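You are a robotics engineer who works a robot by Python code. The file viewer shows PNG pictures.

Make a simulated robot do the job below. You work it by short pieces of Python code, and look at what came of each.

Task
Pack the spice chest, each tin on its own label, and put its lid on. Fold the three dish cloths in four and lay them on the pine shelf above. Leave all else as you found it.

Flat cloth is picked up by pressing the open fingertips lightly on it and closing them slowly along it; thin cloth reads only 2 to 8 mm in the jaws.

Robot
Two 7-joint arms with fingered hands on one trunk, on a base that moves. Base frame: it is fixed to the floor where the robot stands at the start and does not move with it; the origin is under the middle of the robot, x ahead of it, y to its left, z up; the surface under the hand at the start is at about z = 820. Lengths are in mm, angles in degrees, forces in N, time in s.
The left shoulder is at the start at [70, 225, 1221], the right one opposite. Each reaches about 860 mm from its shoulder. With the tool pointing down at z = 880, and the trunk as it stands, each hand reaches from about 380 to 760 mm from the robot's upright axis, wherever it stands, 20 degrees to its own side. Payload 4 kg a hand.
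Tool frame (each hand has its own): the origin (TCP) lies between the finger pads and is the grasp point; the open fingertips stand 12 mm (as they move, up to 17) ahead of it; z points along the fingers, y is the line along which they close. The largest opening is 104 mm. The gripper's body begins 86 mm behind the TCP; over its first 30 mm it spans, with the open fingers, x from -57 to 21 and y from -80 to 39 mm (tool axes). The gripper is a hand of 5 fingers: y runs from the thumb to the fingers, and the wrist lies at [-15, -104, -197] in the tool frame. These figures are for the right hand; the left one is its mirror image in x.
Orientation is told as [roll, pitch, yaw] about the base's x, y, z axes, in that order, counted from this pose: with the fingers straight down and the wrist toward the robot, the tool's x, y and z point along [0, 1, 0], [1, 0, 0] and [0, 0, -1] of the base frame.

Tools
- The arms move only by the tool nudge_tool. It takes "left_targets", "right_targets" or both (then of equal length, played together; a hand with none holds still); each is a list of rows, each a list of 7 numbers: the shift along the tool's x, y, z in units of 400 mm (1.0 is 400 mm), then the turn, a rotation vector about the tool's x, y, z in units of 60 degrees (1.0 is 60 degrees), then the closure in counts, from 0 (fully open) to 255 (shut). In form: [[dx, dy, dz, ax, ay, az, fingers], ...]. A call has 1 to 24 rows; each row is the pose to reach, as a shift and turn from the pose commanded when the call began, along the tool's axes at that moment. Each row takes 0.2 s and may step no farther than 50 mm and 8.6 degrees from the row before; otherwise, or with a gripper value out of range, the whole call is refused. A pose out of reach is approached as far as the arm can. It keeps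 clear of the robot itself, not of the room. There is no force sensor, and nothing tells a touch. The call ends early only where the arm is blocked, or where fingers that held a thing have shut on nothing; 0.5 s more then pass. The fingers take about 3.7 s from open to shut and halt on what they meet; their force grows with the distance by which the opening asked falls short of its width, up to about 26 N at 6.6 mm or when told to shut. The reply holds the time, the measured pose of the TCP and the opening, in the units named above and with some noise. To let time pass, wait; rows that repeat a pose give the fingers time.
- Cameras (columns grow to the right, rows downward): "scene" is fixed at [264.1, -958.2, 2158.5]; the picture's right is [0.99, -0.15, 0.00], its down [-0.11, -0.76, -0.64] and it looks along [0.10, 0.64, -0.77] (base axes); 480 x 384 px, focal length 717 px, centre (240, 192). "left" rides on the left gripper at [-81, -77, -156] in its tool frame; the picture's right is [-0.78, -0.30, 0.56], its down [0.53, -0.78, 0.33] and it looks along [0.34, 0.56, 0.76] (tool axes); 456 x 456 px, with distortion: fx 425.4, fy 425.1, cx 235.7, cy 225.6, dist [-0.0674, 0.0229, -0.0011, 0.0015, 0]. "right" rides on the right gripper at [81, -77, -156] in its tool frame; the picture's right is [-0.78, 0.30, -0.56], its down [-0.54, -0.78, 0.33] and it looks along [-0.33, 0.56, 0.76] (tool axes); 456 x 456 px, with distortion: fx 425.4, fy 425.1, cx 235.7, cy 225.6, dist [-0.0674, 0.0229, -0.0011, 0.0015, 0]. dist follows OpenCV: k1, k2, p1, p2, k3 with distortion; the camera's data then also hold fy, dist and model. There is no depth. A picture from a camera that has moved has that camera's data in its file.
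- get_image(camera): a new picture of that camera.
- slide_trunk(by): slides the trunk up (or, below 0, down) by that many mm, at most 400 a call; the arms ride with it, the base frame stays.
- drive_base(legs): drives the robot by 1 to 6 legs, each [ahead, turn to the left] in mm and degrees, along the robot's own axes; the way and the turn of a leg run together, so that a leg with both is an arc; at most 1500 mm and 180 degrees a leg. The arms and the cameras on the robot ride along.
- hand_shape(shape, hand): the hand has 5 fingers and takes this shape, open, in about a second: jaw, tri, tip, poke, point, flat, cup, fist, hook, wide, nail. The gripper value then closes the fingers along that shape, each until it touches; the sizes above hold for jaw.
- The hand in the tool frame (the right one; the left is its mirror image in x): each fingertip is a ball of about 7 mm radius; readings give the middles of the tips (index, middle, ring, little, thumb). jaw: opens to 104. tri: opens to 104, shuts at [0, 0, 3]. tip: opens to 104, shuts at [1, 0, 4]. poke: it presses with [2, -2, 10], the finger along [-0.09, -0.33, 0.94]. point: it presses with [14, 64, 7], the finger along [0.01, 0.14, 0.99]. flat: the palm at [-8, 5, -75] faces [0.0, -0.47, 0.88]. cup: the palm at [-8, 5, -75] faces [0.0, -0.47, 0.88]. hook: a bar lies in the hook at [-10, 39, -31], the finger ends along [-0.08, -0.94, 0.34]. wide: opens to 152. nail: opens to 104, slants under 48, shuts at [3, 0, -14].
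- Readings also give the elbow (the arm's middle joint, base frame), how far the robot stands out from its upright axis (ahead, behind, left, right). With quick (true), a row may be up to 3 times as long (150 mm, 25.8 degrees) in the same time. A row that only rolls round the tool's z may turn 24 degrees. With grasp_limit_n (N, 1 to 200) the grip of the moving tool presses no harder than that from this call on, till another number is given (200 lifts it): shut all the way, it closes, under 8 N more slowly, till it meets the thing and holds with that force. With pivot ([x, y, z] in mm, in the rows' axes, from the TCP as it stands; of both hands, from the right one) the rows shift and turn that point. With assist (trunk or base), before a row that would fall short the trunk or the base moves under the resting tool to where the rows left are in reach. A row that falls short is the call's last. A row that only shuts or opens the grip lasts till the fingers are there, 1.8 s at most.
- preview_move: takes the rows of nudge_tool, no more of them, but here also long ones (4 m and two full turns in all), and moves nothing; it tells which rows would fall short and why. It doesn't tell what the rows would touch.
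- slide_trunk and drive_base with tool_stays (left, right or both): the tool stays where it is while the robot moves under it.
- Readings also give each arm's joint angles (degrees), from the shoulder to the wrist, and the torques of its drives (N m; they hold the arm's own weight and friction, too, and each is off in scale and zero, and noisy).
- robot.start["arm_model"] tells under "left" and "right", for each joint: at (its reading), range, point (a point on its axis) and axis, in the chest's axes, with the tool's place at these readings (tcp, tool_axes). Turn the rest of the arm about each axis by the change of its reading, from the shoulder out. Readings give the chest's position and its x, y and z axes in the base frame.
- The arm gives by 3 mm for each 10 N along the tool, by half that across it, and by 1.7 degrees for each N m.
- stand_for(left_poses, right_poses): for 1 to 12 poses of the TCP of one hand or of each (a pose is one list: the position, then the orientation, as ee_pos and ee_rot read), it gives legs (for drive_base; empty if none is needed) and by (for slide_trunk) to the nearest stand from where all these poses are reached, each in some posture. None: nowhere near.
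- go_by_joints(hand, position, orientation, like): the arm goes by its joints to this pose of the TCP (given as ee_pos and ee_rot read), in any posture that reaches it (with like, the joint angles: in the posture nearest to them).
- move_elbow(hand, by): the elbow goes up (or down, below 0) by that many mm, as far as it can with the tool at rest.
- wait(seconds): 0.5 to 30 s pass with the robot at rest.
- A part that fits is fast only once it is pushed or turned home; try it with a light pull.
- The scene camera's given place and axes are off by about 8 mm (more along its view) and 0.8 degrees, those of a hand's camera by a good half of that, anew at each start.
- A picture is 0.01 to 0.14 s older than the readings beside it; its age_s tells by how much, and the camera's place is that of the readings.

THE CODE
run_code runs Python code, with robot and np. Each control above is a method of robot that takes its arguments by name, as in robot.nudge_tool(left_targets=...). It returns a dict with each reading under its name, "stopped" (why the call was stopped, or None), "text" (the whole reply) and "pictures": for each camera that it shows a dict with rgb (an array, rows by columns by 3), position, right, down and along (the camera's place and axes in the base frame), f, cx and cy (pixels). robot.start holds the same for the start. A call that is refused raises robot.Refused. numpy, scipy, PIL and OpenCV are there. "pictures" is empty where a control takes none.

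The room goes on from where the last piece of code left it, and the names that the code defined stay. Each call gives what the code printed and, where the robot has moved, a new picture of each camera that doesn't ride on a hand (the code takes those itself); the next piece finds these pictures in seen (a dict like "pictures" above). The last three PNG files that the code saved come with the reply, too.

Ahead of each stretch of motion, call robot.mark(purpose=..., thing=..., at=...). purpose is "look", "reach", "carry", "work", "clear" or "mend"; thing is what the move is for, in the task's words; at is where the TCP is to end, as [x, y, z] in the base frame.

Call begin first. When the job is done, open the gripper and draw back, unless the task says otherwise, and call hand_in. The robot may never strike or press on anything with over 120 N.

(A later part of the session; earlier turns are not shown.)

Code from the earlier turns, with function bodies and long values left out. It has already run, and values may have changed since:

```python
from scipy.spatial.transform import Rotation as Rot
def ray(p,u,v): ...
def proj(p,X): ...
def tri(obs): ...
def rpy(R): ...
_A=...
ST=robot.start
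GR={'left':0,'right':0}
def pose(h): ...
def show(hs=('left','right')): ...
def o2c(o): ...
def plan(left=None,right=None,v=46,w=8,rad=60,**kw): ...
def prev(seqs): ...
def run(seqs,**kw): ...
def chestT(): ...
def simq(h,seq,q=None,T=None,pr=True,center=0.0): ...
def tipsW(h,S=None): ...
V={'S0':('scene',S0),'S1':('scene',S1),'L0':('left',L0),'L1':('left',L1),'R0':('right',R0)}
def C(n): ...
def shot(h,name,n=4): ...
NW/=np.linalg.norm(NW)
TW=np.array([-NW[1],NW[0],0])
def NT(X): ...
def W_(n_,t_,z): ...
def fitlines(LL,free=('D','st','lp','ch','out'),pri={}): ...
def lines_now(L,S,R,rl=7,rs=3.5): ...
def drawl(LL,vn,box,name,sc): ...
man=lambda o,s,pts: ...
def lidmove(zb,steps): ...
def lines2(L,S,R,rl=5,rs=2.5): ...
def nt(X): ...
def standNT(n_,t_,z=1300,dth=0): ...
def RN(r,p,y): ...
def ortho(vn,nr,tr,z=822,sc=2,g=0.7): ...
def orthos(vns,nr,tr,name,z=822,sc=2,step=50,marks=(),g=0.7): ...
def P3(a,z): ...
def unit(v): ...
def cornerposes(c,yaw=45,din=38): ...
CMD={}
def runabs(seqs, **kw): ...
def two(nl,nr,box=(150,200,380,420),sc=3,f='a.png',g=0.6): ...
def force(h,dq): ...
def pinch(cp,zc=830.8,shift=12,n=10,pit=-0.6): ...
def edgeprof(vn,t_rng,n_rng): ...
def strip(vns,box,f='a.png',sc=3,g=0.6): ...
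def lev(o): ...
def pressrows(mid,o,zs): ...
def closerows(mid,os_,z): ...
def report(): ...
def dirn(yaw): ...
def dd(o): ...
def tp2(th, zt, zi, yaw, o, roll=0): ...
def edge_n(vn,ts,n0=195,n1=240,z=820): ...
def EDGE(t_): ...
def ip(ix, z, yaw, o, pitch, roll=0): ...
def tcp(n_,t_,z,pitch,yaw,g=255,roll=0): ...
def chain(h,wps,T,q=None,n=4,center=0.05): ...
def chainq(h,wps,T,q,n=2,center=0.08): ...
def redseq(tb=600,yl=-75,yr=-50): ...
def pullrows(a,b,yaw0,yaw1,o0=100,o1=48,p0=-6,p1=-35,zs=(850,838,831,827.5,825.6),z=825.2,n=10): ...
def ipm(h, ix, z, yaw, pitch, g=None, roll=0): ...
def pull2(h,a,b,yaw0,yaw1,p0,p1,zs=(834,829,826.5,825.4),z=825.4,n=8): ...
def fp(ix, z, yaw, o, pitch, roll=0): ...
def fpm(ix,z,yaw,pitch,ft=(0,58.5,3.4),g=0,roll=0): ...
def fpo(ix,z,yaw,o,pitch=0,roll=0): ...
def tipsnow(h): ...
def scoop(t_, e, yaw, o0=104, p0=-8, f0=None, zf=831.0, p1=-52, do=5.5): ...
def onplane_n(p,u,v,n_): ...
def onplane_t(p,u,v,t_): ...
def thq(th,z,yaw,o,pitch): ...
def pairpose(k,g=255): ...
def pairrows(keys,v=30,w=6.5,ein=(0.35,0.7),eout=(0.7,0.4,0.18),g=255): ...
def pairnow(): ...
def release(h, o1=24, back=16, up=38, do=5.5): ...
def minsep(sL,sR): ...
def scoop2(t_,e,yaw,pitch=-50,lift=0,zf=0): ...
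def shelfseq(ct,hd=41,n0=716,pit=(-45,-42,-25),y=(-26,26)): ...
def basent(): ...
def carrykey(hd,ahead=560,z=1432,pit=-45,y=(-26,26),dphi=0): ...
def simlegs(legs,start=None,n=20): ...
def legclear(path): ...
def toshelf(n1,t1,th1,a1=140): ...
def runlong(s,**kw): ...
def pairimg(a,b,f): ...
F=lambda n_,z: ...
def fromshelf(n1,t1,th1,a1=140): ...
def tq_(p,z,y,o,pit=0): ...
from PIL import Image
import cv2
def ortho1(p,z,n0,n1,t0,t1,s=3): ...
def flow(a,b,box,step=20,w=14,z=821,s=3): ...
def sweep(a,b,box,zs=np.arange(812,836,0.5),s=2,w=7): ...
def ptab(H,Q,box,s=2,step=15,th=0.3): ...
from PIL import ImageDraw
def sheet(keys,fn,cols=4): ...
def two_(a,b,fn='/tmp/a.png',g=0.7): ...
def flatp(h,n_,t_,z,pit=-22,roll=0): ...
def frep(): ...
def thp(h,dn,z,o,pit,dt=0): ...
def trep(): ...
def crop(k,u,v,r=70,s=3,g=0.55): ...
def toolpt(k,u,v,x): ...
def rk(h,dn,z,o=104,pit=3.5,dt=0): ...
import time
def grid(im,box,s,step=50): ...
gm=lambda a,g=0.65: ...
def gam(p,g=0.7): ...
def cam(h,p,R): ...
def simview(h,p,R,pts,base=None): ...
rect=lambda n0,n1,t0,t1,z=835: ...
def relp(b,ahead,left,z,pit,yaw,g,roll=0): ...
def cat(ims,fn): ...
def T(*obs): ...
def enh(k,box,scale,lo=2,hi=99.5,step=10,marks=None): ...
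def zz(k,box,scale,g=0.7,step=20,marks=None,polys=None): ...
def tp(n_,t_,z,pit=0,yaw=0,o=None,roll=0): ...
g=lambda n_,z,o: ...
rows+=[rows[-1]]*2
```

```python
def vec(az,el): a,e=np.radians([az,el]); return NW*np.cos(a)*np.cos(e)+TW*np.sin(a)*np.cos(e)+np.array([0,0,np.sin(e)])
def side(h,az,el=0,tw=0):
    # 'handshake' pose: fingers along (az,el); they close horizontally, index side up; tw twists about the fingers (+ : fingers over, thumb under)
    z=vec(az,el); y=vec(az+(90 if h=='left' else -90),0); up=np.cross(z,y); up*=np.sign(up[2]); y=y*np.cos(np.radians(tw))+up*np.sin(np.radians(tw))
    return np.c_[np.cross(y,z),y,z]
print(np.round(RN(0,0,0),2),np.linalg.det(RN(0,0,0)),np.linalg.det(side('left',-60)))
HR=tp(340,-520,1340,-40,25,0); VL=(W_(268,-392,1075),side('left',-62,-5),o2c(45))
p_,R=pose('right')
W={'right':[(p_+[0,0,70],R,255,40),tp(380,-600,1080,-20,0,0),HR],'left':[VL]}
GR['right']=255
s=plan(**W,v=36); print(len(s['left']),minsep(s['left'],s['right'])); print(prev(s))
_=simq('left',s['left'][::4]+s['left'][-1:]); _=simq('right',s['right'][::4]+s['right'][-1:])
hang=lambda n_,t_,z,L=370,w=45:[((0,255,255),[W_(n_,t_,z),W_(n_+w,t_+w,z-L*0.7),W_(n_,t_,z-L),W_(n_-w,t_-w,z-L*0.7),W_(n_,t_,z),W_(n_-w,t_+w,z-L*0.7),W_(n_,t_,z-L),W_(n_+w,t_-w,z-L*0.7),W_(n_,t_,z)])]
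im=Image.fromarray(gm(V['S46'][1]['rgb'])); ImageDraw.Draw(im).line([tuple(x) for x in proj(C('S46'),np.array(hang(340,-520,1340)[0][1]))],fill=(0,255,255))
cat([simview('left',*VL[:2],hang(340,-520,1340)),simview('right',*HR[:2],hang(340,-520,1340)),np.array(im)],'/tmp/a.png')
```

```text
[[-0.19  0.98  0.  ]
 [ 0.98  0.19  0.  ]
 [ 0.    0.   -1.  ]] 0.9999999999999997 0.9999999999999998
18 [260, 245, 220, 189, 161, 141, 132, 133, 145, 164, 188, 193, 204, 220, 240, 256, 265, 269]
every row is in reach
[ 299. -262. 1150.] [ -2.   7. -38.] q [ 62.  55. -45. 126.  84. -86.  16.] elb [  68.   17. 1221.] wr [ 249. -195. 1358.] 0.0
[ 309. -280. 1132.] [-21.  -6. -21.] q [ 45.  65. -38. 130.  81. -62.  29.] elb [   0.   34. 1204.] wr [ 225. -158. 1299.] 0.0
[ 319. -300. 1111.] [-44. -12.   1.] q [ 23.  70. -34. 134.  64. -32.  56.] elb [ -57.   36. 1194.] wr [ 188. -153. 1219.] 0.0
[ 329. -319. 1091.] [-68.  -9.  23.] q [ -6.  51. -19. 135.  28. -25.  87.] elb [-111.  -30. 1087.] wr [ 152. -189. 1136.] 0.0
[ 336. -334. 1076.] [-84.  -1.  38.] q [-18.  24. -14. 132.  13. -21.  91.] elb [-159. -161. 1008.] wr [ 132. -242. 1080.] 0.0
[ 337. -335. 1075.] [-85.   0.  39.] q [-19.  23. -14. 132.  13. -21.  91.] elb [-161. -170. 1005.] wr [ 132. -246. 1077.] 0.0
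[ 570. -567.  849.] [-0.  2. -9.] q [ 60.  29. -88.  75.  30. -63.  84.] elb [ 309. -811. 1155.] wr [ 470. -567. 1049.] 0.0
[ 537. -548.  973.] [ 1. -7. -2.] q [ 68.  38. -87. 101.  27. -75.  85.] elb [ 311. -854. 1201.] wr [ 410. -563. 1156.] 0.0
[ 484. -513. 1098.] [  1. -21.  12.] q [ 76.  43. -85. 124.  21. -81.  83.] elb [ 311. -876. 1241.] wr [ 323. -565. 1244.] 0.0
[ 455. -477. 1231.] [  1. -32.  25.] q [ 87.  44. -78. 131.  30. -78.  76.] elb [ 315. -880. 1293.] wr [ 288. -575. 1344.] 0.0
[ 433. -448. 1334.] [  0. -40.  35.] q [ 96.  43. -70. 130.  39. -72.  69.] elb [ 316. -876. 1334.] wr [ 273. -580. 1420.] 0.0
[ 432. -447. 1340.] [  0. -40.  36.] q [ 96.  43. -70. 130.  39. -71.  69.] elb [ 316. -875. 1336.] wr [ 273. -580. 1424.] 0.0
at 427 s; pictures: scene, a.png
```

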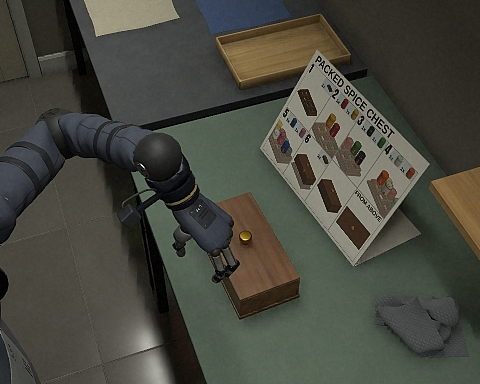

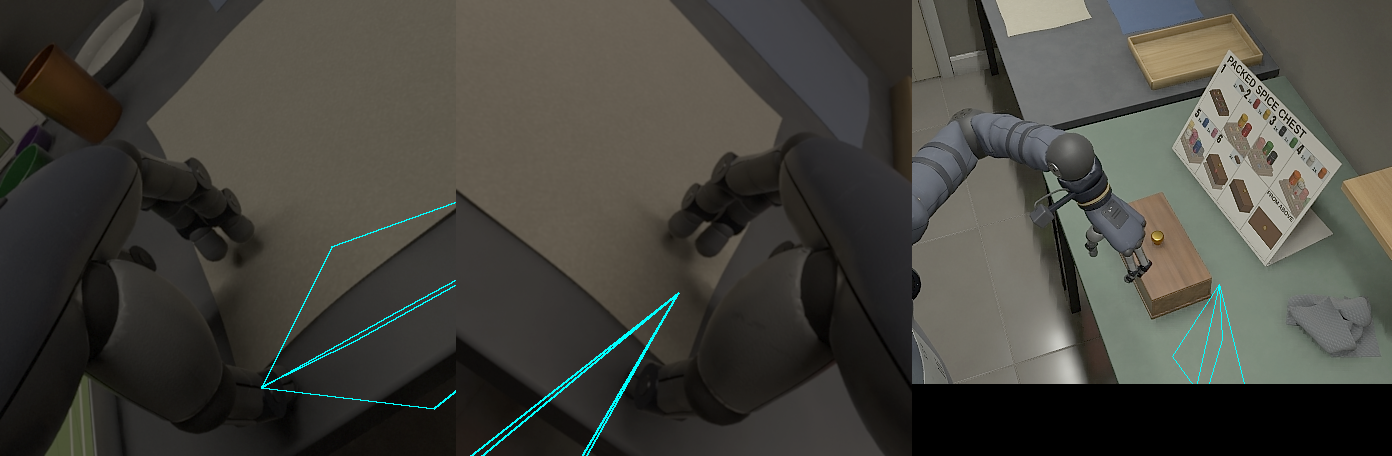

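```python
HR=tp(420,-480,1335,-40,25,0); VL=(W_(295,-385,1080),side('left',-70,-3),o2c(45))
p_,R=pose('right')
W={'right':[(p_+[0,0,70],R,255,40),tp(420,-590,1080,-20,0,0),HR],'left':[VL]}
s=plan(**W,v=34,ein=(0.25,0.5,0.8)); print(len(s['left']),min(minsep(s['left'],s['right'])),prev(s))
robot.mark(purpose='carry',thing='teal dish cloth',at=HR[0].tolist())
run(s); show()
NV={'L':105,'R':93,'S':47}
def look(*cs,n=6):
    out=[]
    for c in cs:
        k=c+str(NV[c]); NV[c]+=1; shot({'L':'left','R':'right','S':'scene'}[c],k,n); out.append(k)
    print(out); return out
def rot_up(k,scale=2,g=0.65):
    # picture turned so that the world's up is up
    p=V[k][1]; a=np.degrees(np.arctan2(np.array(p['right'])[2],-np.array(p['down'])[2])); im=Image.fromarray(zz(k,(0,0,456,456),scale,g,step=40)); return np.array(im.rotate(a,Image.BICUBIC,expand=True))
ks=look('L','R','S'); cat([zz(ks[0],(0,0,456,456),2,step=40),zz(ks[1],(0,0,456,456),2,step=40)],'/tmp/a.png'); cat([zz(ks[2],(240,200,480,384),5)],'/tmp/b.png')
```

```text
20 125 every row is in reach
left [362.4, -322.4, 1079.4] [-86.9, 0.1, 30.7] open 45.4 q [-10, 32, -15, 125, 40, -17, 77] elb [-120.0, -116.0, 1018.0]
right [504.3, -391.5, 1333.3] [-0.1, -39.9, 35.5] open 1.1 q [96, 33, -75, 112, 35, -63, 66] elb [339.0, -823.0, 1334.0]
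base [-83.8, -511.2, 11.2] chest [-84.2, -510.9, 1300.2] t 431.5
['L105', 'R93', 'S47']
at 435 s; pictures: scene, a.png, b.png
```

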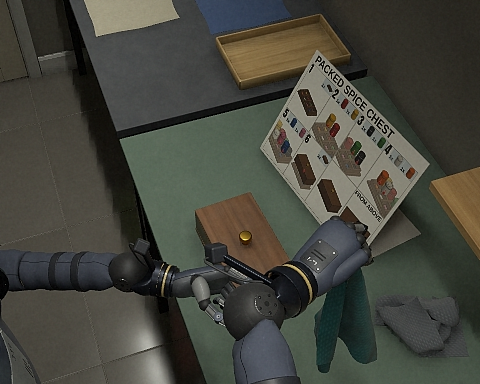

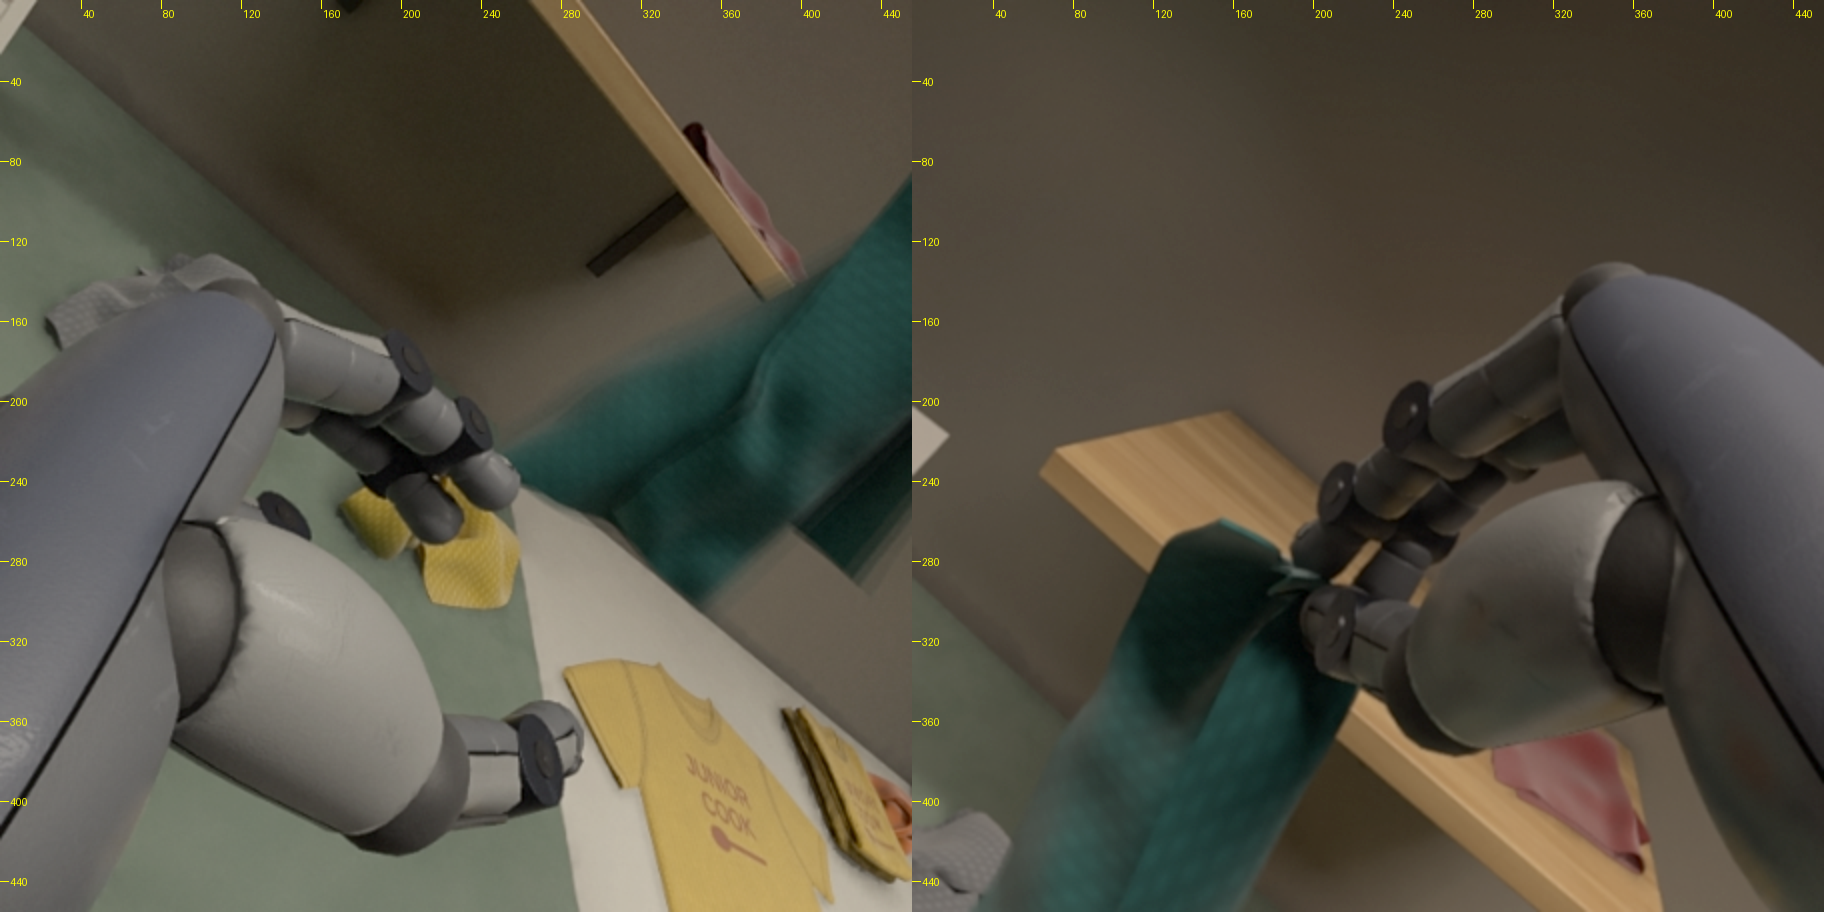

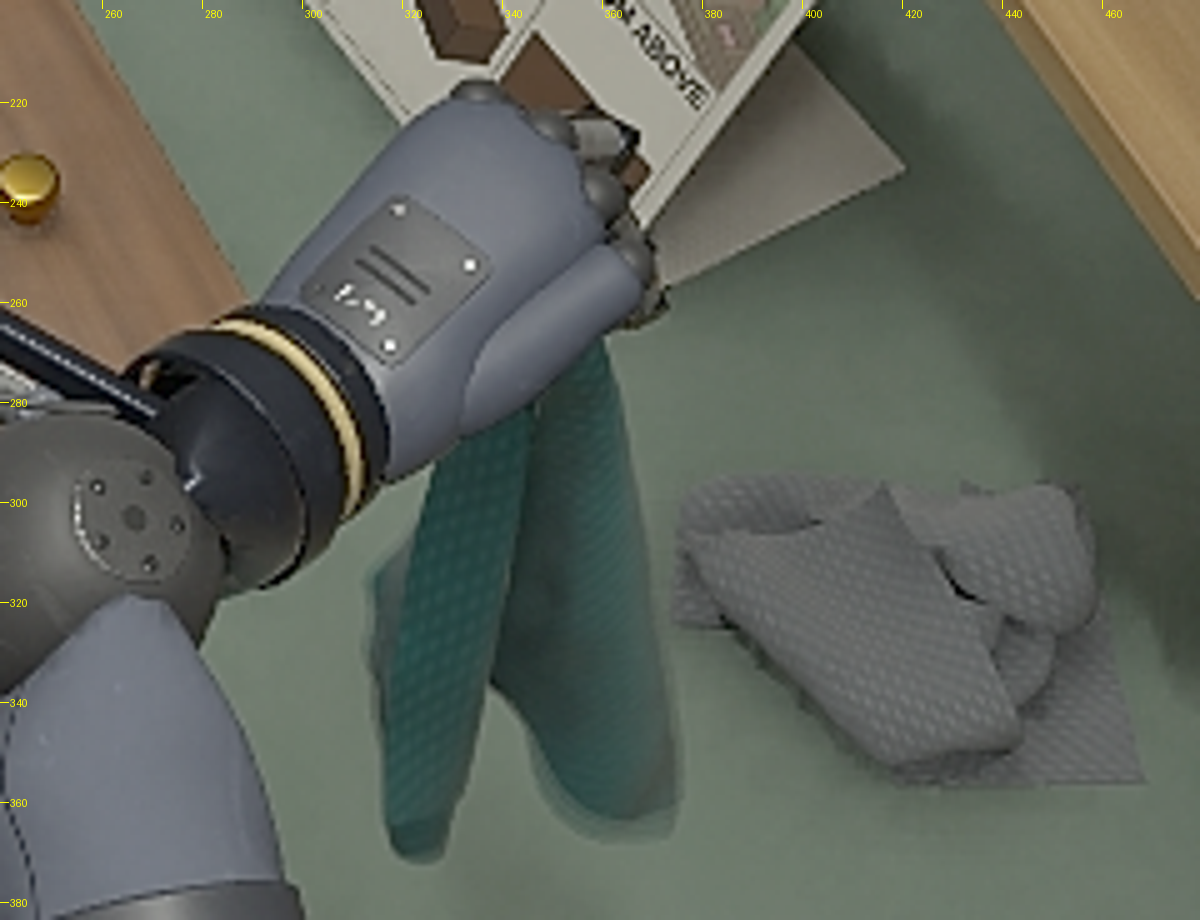

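```python
time.sleep(2.5)
ks=look('L','R','S',n=8); cat([enh(ks[0],(200,60,456,340),4,step=20),enh(ks[1],(20,230,240,456),3,step=20)],'/tmp/a.png'); cat([enh(ks[2],(290,250,400,384),7)],'/tmp/b.png')
```

```text
['L106', 'R94', 'S48']
at 435 s; pictures: a.png, b.png
```

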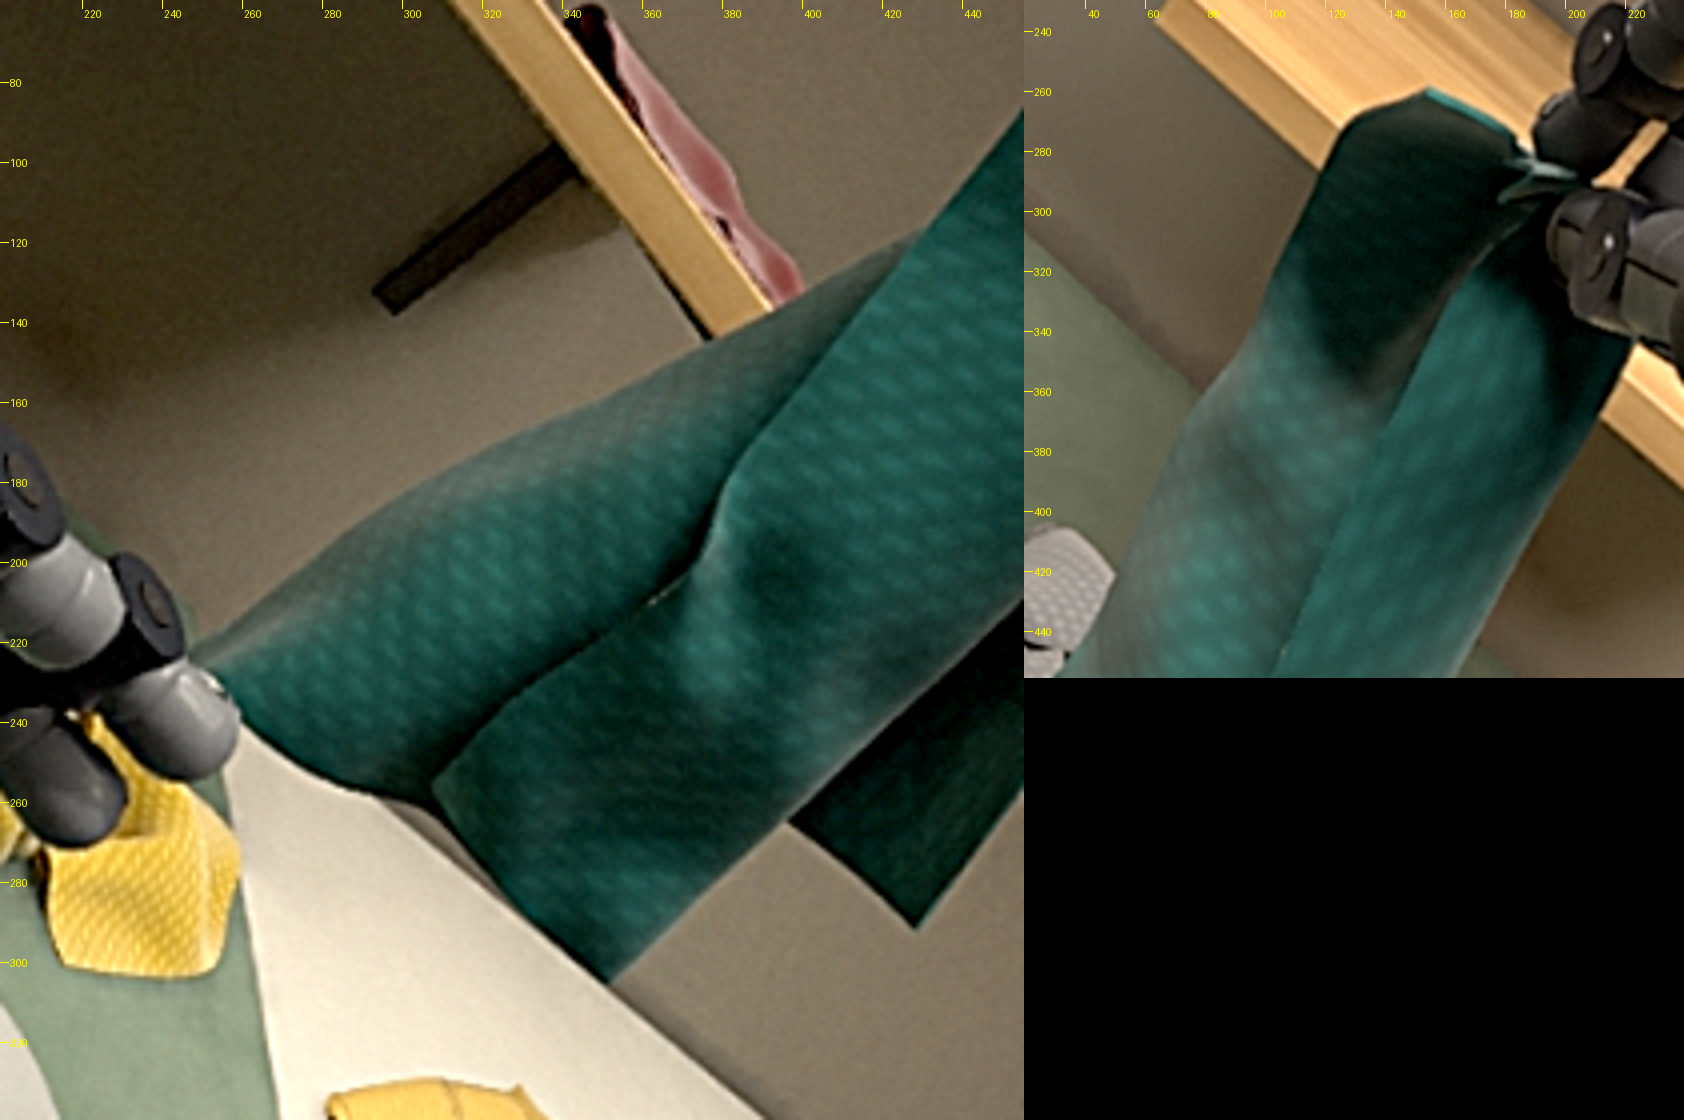

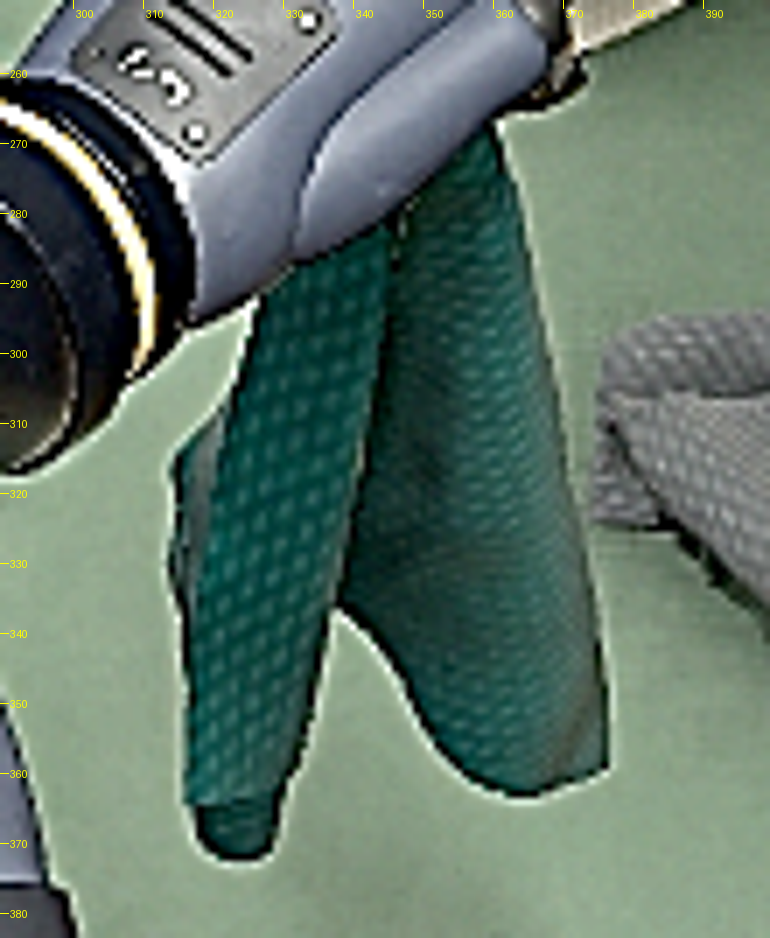

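```python
Ls={'A':(428.5,292),'B':(352,305),'D':(308,256),'E':(240,230),'kink':(372,203)}
Ss={'s1':(316,364),'s2':(323,372),'s3':(376,359),'s4':(364,363),'s5':(338,336),'s6':(313.5,317)}
for a,u in Ls.items():
    print(a,[(b,)+tuple(np.r_[T(('L106',*u),('S48',*v))[0],T(('L106',*u),('S48',*v))[1][0]].round().astype(int).tolist()) for b,v in Ss.items() if T(('L106',*u),('S48',*v))[1][0]<14])
def epi(k0,u,v,k1,d=(120,600)):
    o,r=ray(C(k0),u,v); return [tuple(x) for x in proj(C(k1),o+np.outer(np.linspace(*d,12),r))]
im=zz('S48',(280,250,400,384),7,step=10,polys=[epi('L106',*u,'S48') for u in Ls.values()])
cat([im,rot_up('L106',2,0.55)[::1,::1][100:1100,300:1300]],'/tmp/a.png')
```

```text
A [('s1', 364, -538, 1127, 1), ('s2', 371, -552, 1124, 3)]
B [('s1', 375, -518, 1078, 2), ('s2', 383, -532, 1072, 0)]
D [('s3', 476, -536, 1048, 9), ('s4', 460, -531, 1048, 2), ('s5', 425, -487, 1070, 11)]
E [('s3', 509, -502, 994, 6), ('s5', 450, -457, 1027, 2), ('s6', 412, -425, 1051, 5)]
kink [('s3', 470, -546, 1115, 14), ('s5', 422, -498, 1125, 8), ('s6', 391, -462, 1134, 1)]
at 435 s; pictures: a.png
```

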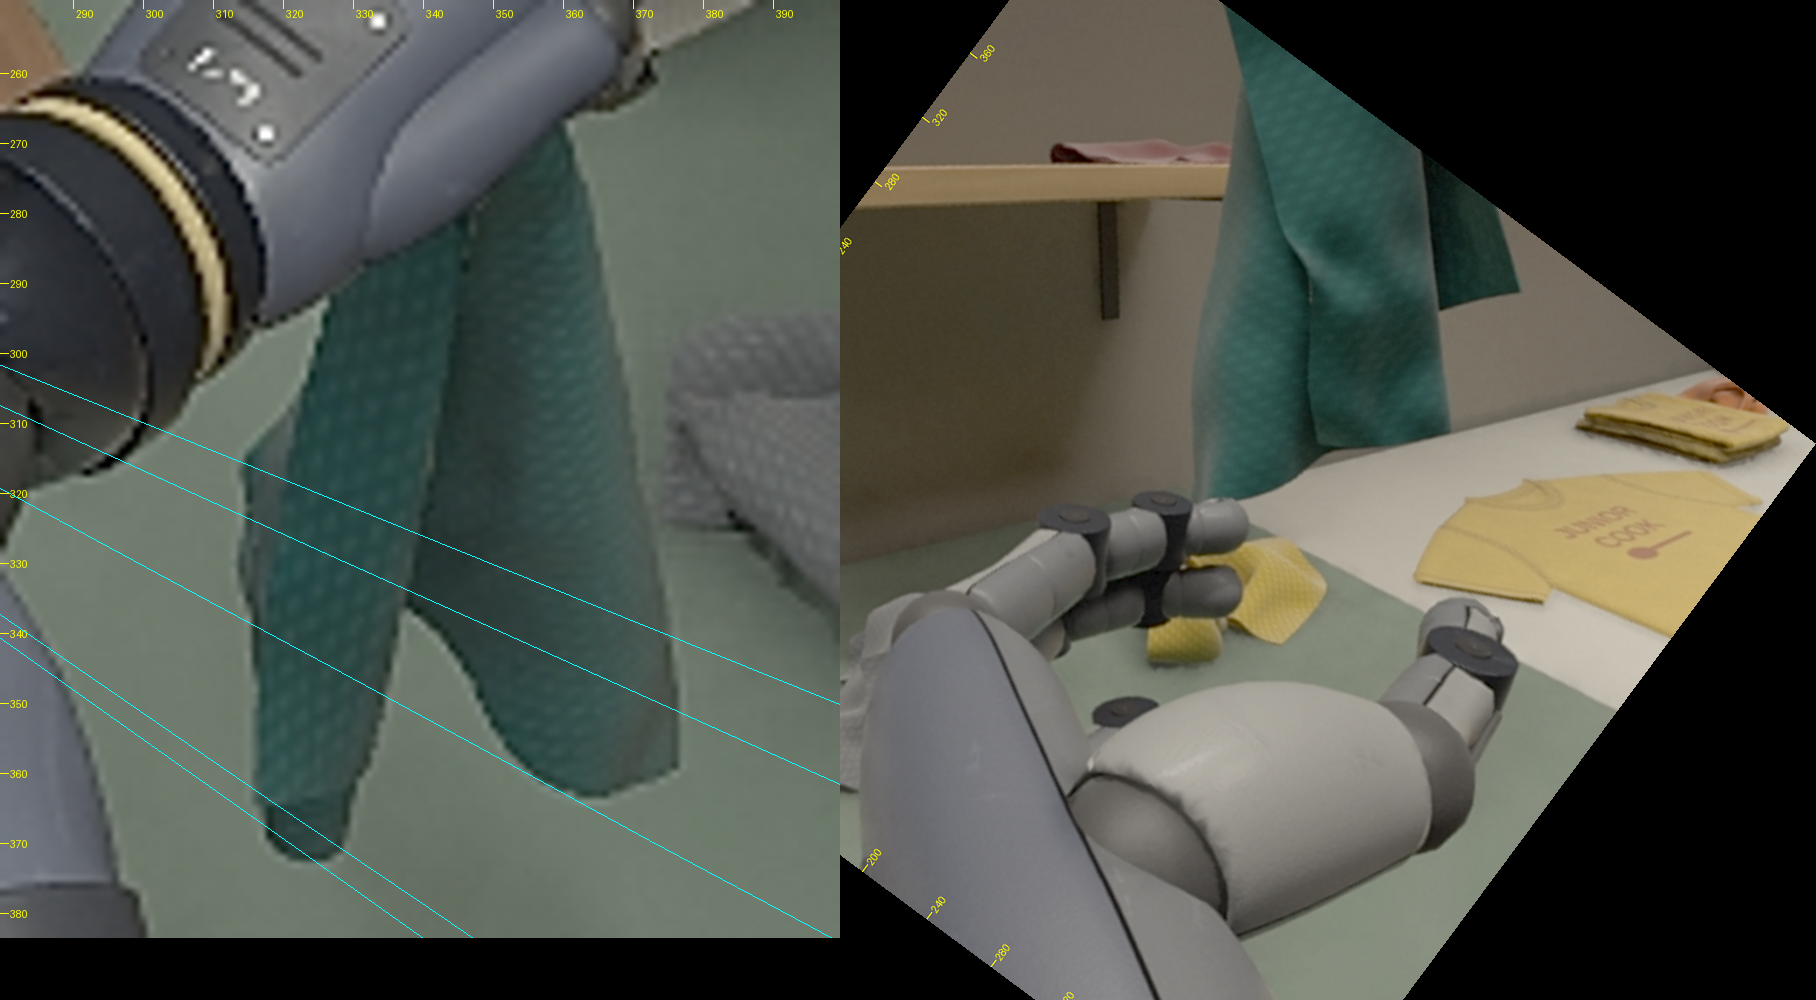

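```python
def line3(o1,o2):
    # o=(view,(u0,v0),(u1,v1)): the same straight hem in two views, from the corner outward
    ns=[]
    for k,a,b in (o1,o2): ns.append(unit(np.cross(ray(C(k),*a)[1],ray(C(k),*b)[1])))
    d=unit(np.cross(*ns)); X=tri([(C(o1[0]),*o1[1]),(C(o2[0]),*o2[1])])[0]
    if (proj(C(o1[0]),X+10*d)[0]-o1[1])@(np.array(o1[2])-o1[1])<0: d=-d
    e=NT(d)[0]; print('dir',e.round(2),'az',round(np.degrees(np.arctan2(e[1],e[0]))),'el',round(np.degrees(np.arcsin(e[2]))),'sin',round(np.linalg.norm(np.cross(*ns)),2)); return d
d1=line3(('L106',(428.5,292),(396,264)),('S48',(316,364),(329,363.5)))
d2=line3(('L106',(428.5,292),(455,257)),('S48',(316,364),(316.5,340)))
print(np.degrees(np.arccos(d1@d2)))
Image.fromarray(enh('S48',(305,345,345,380),20,step=5)).save('/tmp/a.png')
```

```text
dir [ 0.95 -0.15 -0.28] az -9 el -16 sin 0.83
dir [0.13 0.44 0.89] az 73 el 63 sin 0.92
101.02036955151125
at 435 s; pictures: a.png
```

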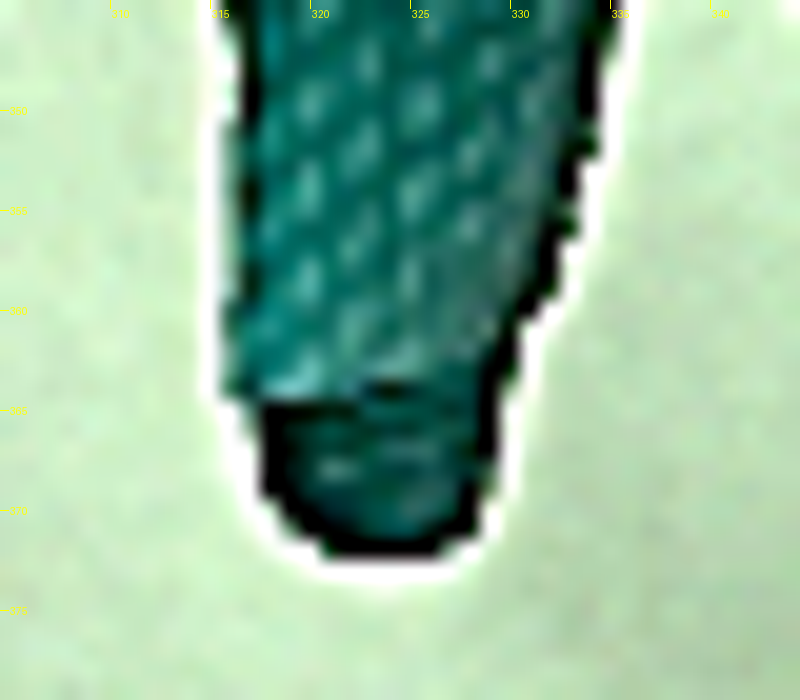

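```python
A0=tri([(C('L106'),428.5,292),(C('S48'),316,364)])[0]; P0=pose('right')[0]
def gpose(h,X,dh,dv,o,back=0,a=18,b=18,tilt=0,yoff=0):
    # X corner, dh: hem the fingers point along, dv: hem that leaves on the index side
    z=unit(dh); xin=unit(dv-(dv@z)*z); z2=z*np.cos(np.radians(tilt))+xin*np.sin(np.radians(tilt)); xin=unit(xin-(xin@z2)*z2); z=z2
    x=-xin if h=='left' else xin; R=np.c_[x,np.cross(z,x),z]
    return (X+a*unit(dh)+b*unit(dv)-R@[0,yoff,3.5+back],R,o2c(o))
for (n_,t_,dy) in [(450,-500,-40),(460,-520,-50),(440,-500,-30)]:
    Rz=Rot.from_euler('z',dy,degrees=True).as_matrix(); HR=tp(n_,t_,1335,-40,25+dy,0); X=HR[0]+Rz@(A0-P0); print('----',NT(X)[0].round())
    chain('right',[('now',(*pose('right'),0)),('hr',HR)],chestT(),center=0.02)
    g=gpose('left',X,Rz@d1,Rz@d2,26,tilt=10); pre=gpose('left',X,Rz@d1,Rz@d2,30,back=60,tilt=10); print(rpy(g[1]).round(),NT(g[1].T).round(2).tolist())
    chain('left',[('now',(*pose('left'),0)),('pre',pre),('g',g)],chestT(),center=0.02); print(minsep([g],[HR]))
```

```text
---- [ 368. -508. 1129.]
r now      [ 422. -479. 1333.] q [95, 33, -74, 112, 35, -63, 65] marg 31 elb [ 179. -872. 1333.] wr [ 240. -579. 1418.]  0 0
r hr       [ 450. -500. 1335.] q [103, 14, -84, 98, 26, -103, 85] marg 12 elb [ 209. -766. 1375.] wr [ 246. -461. 1419.]  0 0
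[-82.  26.  60.] [[-0.39, -0.24, -0.89], [0.58, 0.68, -0.44], [0.71, -0.69, -0.13]]
l now      [ 295. -385. 1079.] q [-10, 32, -15, 125, 40, -17, 77] marg 18 elb [-140.  -91. 1018.] wr [ 130. -234. 1075.]  0 0
l pre      [ 341. -472. 1148.] q [4, -13, -27, 131, -23, -71, 112] marg 9 elb [ -72. -345.  983.] wr [ 134. -411. 1206.]  0 0
l g        [ 383. -514. 1140.] q [14, -9, -33, 119, -24, -71, 126] marg 14 elb [ -14. -322.  990.] wr [ 176. -452. 1198.]  0 0
[105]
---- [ 378. -513. 1129.]
r now      [ 422. -479. 1333.] q [95, 33, -74, 112, 35, -63, 65] marg 31 elb [ 179. -872. 1333.] wr [ 240. -579. 1418.]  0 0
r hr       [ 460. -520. 1335.] q [104, 11, -86, 92, 26, -109, 88] marg 6 elb [ 210. -750. 1382.] wr [ 266. -446. 1419.]  0 0
[-82.  26.  50.] [[-0.43, -0.17, -0.89], [0.69, 0.57, -0.44], [0.58, -0.8, -0.13]]
l now      [ 295. -385. 1079.] q [-10, 32, -15, 125, 40, -17, 77] marg 18 elb [-140.  -91. 1018.] wr [ 130. -234. 1075.]  0 0
l pre      [ 357. -474. 1148.] q [9, -7, -22, 129, -5, -72, 107] marg 15 elb [ -39. -308.  981.] wr [ 164. -377. 1206.]  0 0
l g        [ 392. -522. 1140.] q [17, -5, -29, 118, -9, -68, 118] marg 17 elb [   3. -300.  992.] wr [ 199. -425. 1198.]  0 0
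[105]
---- [ 360. -522. 1129.]
r now      [ 422. -479. 1333.] q [95, 33, -74, 112, 35, -63, 65] marg 31 elb [ 179. -872. 1333.] wr [ 240. -579. 1418.]  0 0
r hr       [ 440. -500. 1335.] q [101, 20, -81, 106, 26, -95, 82] marg 19 elb [ 204. -801. 1364.] wr [ 233. -497. 1419.]  0 0
[-82.  26.  70.] [[-0.35, -0.3, -0.89], [0.46, 0.77, -0.44], [0.82, -0.56, -0.13]]
l now      [ 295. -385. 1079.] q [-10, 32, -15, 125, 40, -17, 77] marg 18 elb [-140.  -91. 1018.] wr [ 130. -234. 1075.]  0 0
l pre      [ 328. -492. 1148.] q [2, -16, -38, 128, -44, -74, 126] marg 6 elb [ -82. -363.  987.] wr [ 113. -467. 1206.]  0 0
l g        [ 377. -525. 1140.] q [14, -13, -40, 115, -41, -76, 136] marg 9 elb [ -16. -347.  995.] wr [ 162. -500. 1198.]  0 0
[105]
at 435 s; pictures: none, as the robot has not moved
```

```python
print(_A['left'][5].tolist(),_A['right'][5].tolist())
def spose(h,P,az,el,tw,o,back=0,yoff=0):
    R=side(h,az,el,tw); return (P-R@[0,yoff,3.5+back],R,o2c(o))
for (n_,t_,z,dy,pit,az) in [(455,-470,1270,-35,-40,-58),(470,-450,1250,-35,-35,-56),(470,-470,1250,-30,-40,-54)]:
    Rz=Rot.from_euler('z',dy,degrees=True).as_matrix(); HR=tp(n_,t_,z,pit,25+dy,0); X=HR[0]+Rz@(A0-P0); P=X+18*Rz@(d1+d2); print('----',NT(X)[0].round(),proj(C('S48'),X).round())
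    chain('right',[('now',(*pose('right'),0)),('hr',HR)],chestT(),center=0.02)
    g=spose('left',P,az,-8,-15,26); pre=spose('left',P,az,-8,-15,30,back=60); print(NT(g[1].T).round(2).tolist())
    chain('left',[('now',(*pose('left'),0)),('pre',pre),('g',g)],chestT(),center=0.02); print(minsep([g],[HR]),proj(cam('left',*pre[:2]),X).round())
```

```text
[[-66.0, 170.0], [-23.0, 147.0], [-147.0, 147.0], [2.0, 144.0], [-164.0, 164.0], [-115.0, 115.0], [-172.0, 172.0]] [[-66.0, 170.0], [-23.0, 147.0], [-147.0, 147.0], [2.0, 144.0], [-164.0, 164.0], [-115.0, 115.0], [-172.0, 172.0]]
---- [ 374. -485. 1064.] [[306. 352.]]
r now      [ 422. -479. 1333.] q [95, 33, -74, 112, 35, -63, 65] marg 31 elb [ 179. -872. 1333.] wr [ 240. -579. 1418.]  0 0
r hr       [ 455. -470. 1270.] q [93, 12, -84, 99, 17, -99, 86] marg 15 elb [ 219. -757. 1322.] wr [ 249. -449. 1354.]  0 0
[[-0.29, -0.02, -0.96], [0.8, 0.54, -0.26], [0.52, -0.84, -0.14]]
l now      [ 295. -385. 1079.] q [-10, 32, -15, 125, 40, -17, 77] marg 18 elb [-140.  -91. 1018.] wr [ 130. -234. 1075.]  0 0
l pre      [ 359. -438. 1084.] q [0, 1, -15, 124, 9, -49, 90] marg 20 elb [ -94. -262.  970.] wr [ 168. -330. 1123.]  0 0
l g        [ 391. -489. 1075.] q [6, -1, -22, 115, -1, -46, 99] marg 21 elb [ -57. -276.  974.] wr [ 199. -380. 1115.]  0 0
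[100] [[279. 347.]]
---- [ 389. -465. 1044.] [[309. 345.]]
r now      [ 422. -479. 1333.] q [95, 33, -74, 112, 35, -63, 65] marg 31 elb [ 179. -872. 1333.] wr [ 240. -579. 1418.]  0 0
r hr       [ 470. -450. 1250.] q [93, 8, -84, 92, 21, -96, 86] marg 19 elb [ 221. -735. 1319.] wr [ 272. -430. 1352.]  0 0
[[-0.29, -0.03, -0.96], [0.78, 0.57, -0.26], [0.55, -0.82, -0.14]]
l now      [ 295. -385. 1079.] q [-10, 32, -15, 125, 40, -17, 77] marg 18 elb [-140.  -91. 1018.] wr [ 130. -234. 1075.]  0 0
l pre      [ 372. -419. 1064.] q [-1, 1, -12, 120, 10, -45, 89] marg 23 elb [ -97. -259.  970.] wr [ 177. -317. 1103.]  0 0
l g        [ 406. -469. 1055.] q [5, -1, -19, 111, 1, -42, 97] marg 21 elb [ -60. -275.  974.] wr [ 211. -367. 1095.]  0 0
[116] [[279. 346.]]
---- [ 390. -492. 1044.] [[316. 358.]]
r now      [ 422. -479. 1333.] q [95, 33, -74, 112, 35, -63, 65] marg 31 elb [ 179. -872. 1333.] wr [ 240. -579. 1418.]  0 0
r hr       [ 470. -470. 1250.] q [89, 15, -83, 99, 13, -92, 84] marg 23 elb [ 217. -772. 1299.] wr [ 263. -467. 1334.]  0 0
[[-0.29, -0.04, -0.96], [0.76, 0.6, -0.26], [0.58, -0.8, -0.14]]
l now      [ 295. -385. 1079.] q [-10, 32, -15, 125, 40, -17, 77] marg 18 elb [-140.  -91. 1018.] wr [ 130. -234. 1075.]  0 0
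l pre      [ 373. -446. 1064.] q [-2, -5, -15, 119, 2, -45, 91] marg 18 elb [-101. -292.  971.] wr [ 174. -351. 1103.]  0 0
l g        [ 408. -494. 1055.] q [6, -5, -22, 109, -8, -42, 102] marg 18 elb [ -59. -296.  976.] wr [ 209. -399. 1095.]  0 0
[99] [[280. 348.]]
at 435 s; pictures: none, as the robot has not moved
```

```python
dy=-33; Rz=Rot.from_euler('z',dy,degrees=True).as_matrix(); HR=tp(470,-460,1255,-40,25+dy,0); X=HR[0]+Rz@(A0-P0); P=X+18*Rz@(d1+d2)
pre=spose('left',P+[0,0,-8],-58,-8,-15,30,back=75)
s=plan(left=[pre],right=[HR],v=20,w=4.5); print(len(s['left']),prev(s))
robot.mark(purpose='reach',thing='teal dish cloth',at=P.tolist())
run(s); show()
def calm(k='left',tmax=6):
    # pictures cost no motion: wait till two in a row agree
    a=None; t0=time.time()
    while time.time()-t0<tmax*4:
        b=cv2.GaussianBlur(robot.get_image(camera=k)['pictures'][k]['rgb'].astype(np.float32).mean(2),(0,0),2.5); b/=b.mean()
        if a is not None and (np.abs(a-b)>0.10).sum()<12: return
        a=b; time.sleep(0.45)
calm(); ks=look('L','R','S',n=8); cat([zz(ks[0],(0,0,456,456),2,0.55,step=40),zz(ks[1],(0,0,456,456),2,0.55,step=40)],'/tmp/a.png'); cat([enh(ks[2],(270,250,400,384),7)],'/tmp/b.png')
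```

```text
10 every row is in reach
left [439.3, -341.9, 1063.8] [-82.0, 14.9, 45.2] open 32.5 q [0, 8, -15, 121, 11, -44, 95] elb [-50.0, -235.0, 974.0]
right [548.2, -363.0, 1254.5] [-0.1, -39.8, 3.2] open 1.1 q [90, 11, -84, 96, 14, -95, 85] elb [358.0, -698.0, 1306.0]
base [-83.8, -511.2, 11.2] chest [-84.3, -511.0, 1301.2] t 437.3
['L107', 'R95', 'S49']
at 438 s; pictures: scene, a.png, b.png
```

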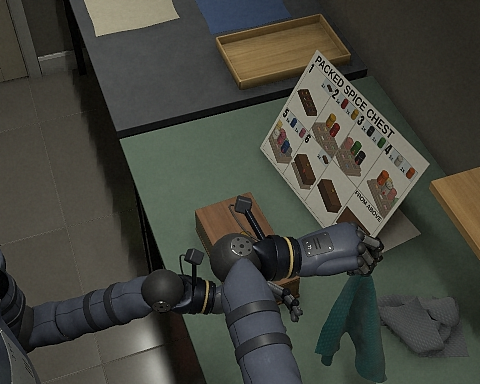

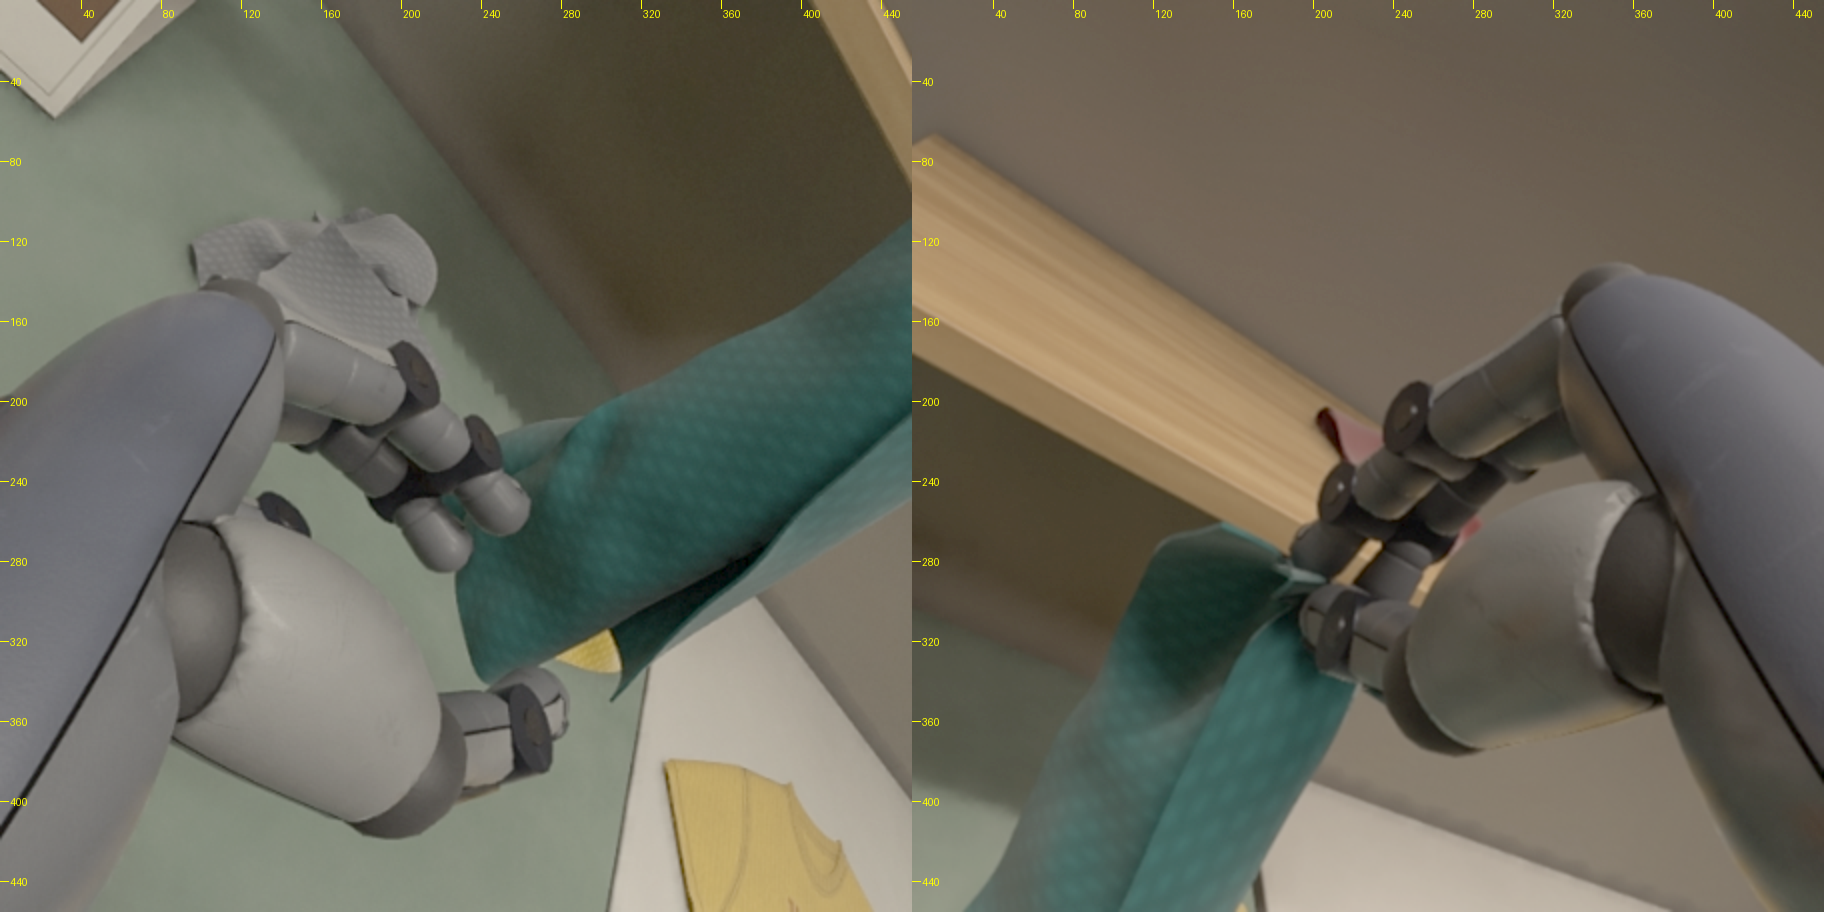

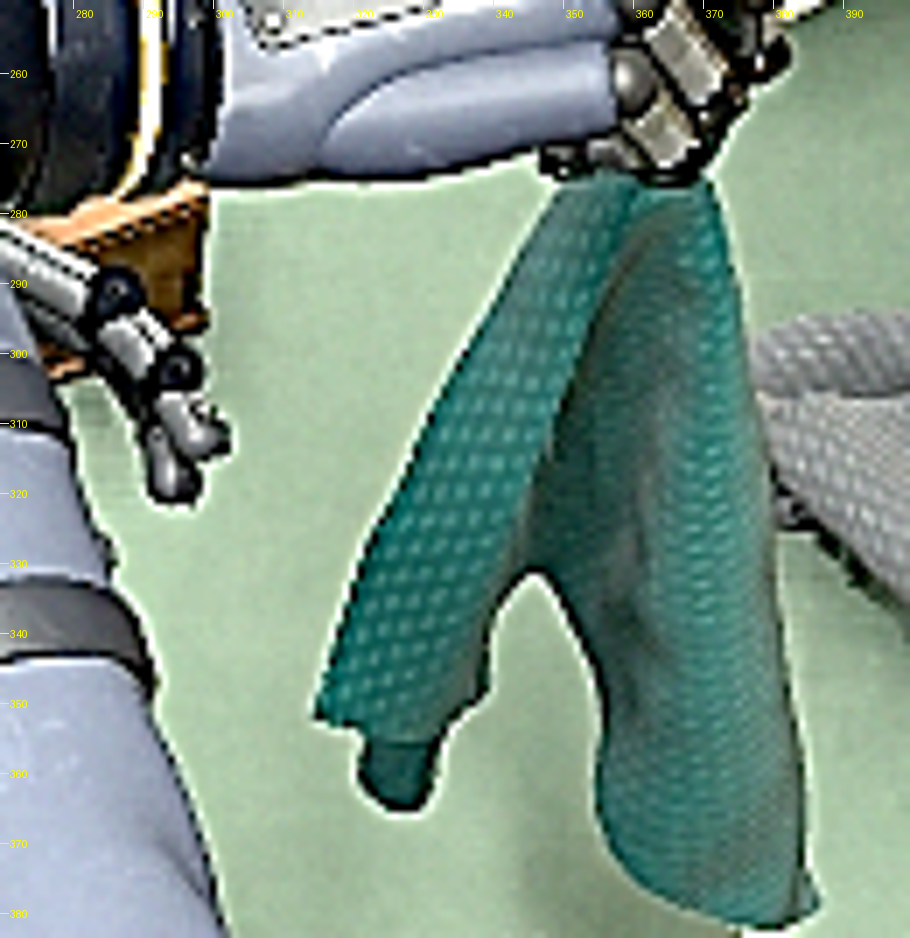

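```python
cat([enh('L107',(220,260,400,370),6,step=10),enh('S49',(305,335,345,370),18,step=5)],'/tmp/a.png')
print(T(('L107',305,350),('S49',314.5,352)),T(('L107',242,340),('S49',326,365.5)),NT(X)[0].round())
d1=line3(('L107',(305,350),(310,335)),('S49',(314.5,352),(326,355)))
d2=line3(('L107',(305,350),(345,310)),('S49',(314.5,352),(321,329)))
```

```text
(array([ 392. , -481.7, 1046.8]), array([0.8, 0.8])) (array([ 417.6, -485.6,  986.6]), array([0.6, 0.6])) [ 389. -478. 1049.]
dir [ 0.86 -0.42 -0.3 ] az -26 el -18 sin 0.98
dir [0.31 0.32 0.9 ] az 46 el 64 sin 0.99
at 438 s; pictures: a.png
```

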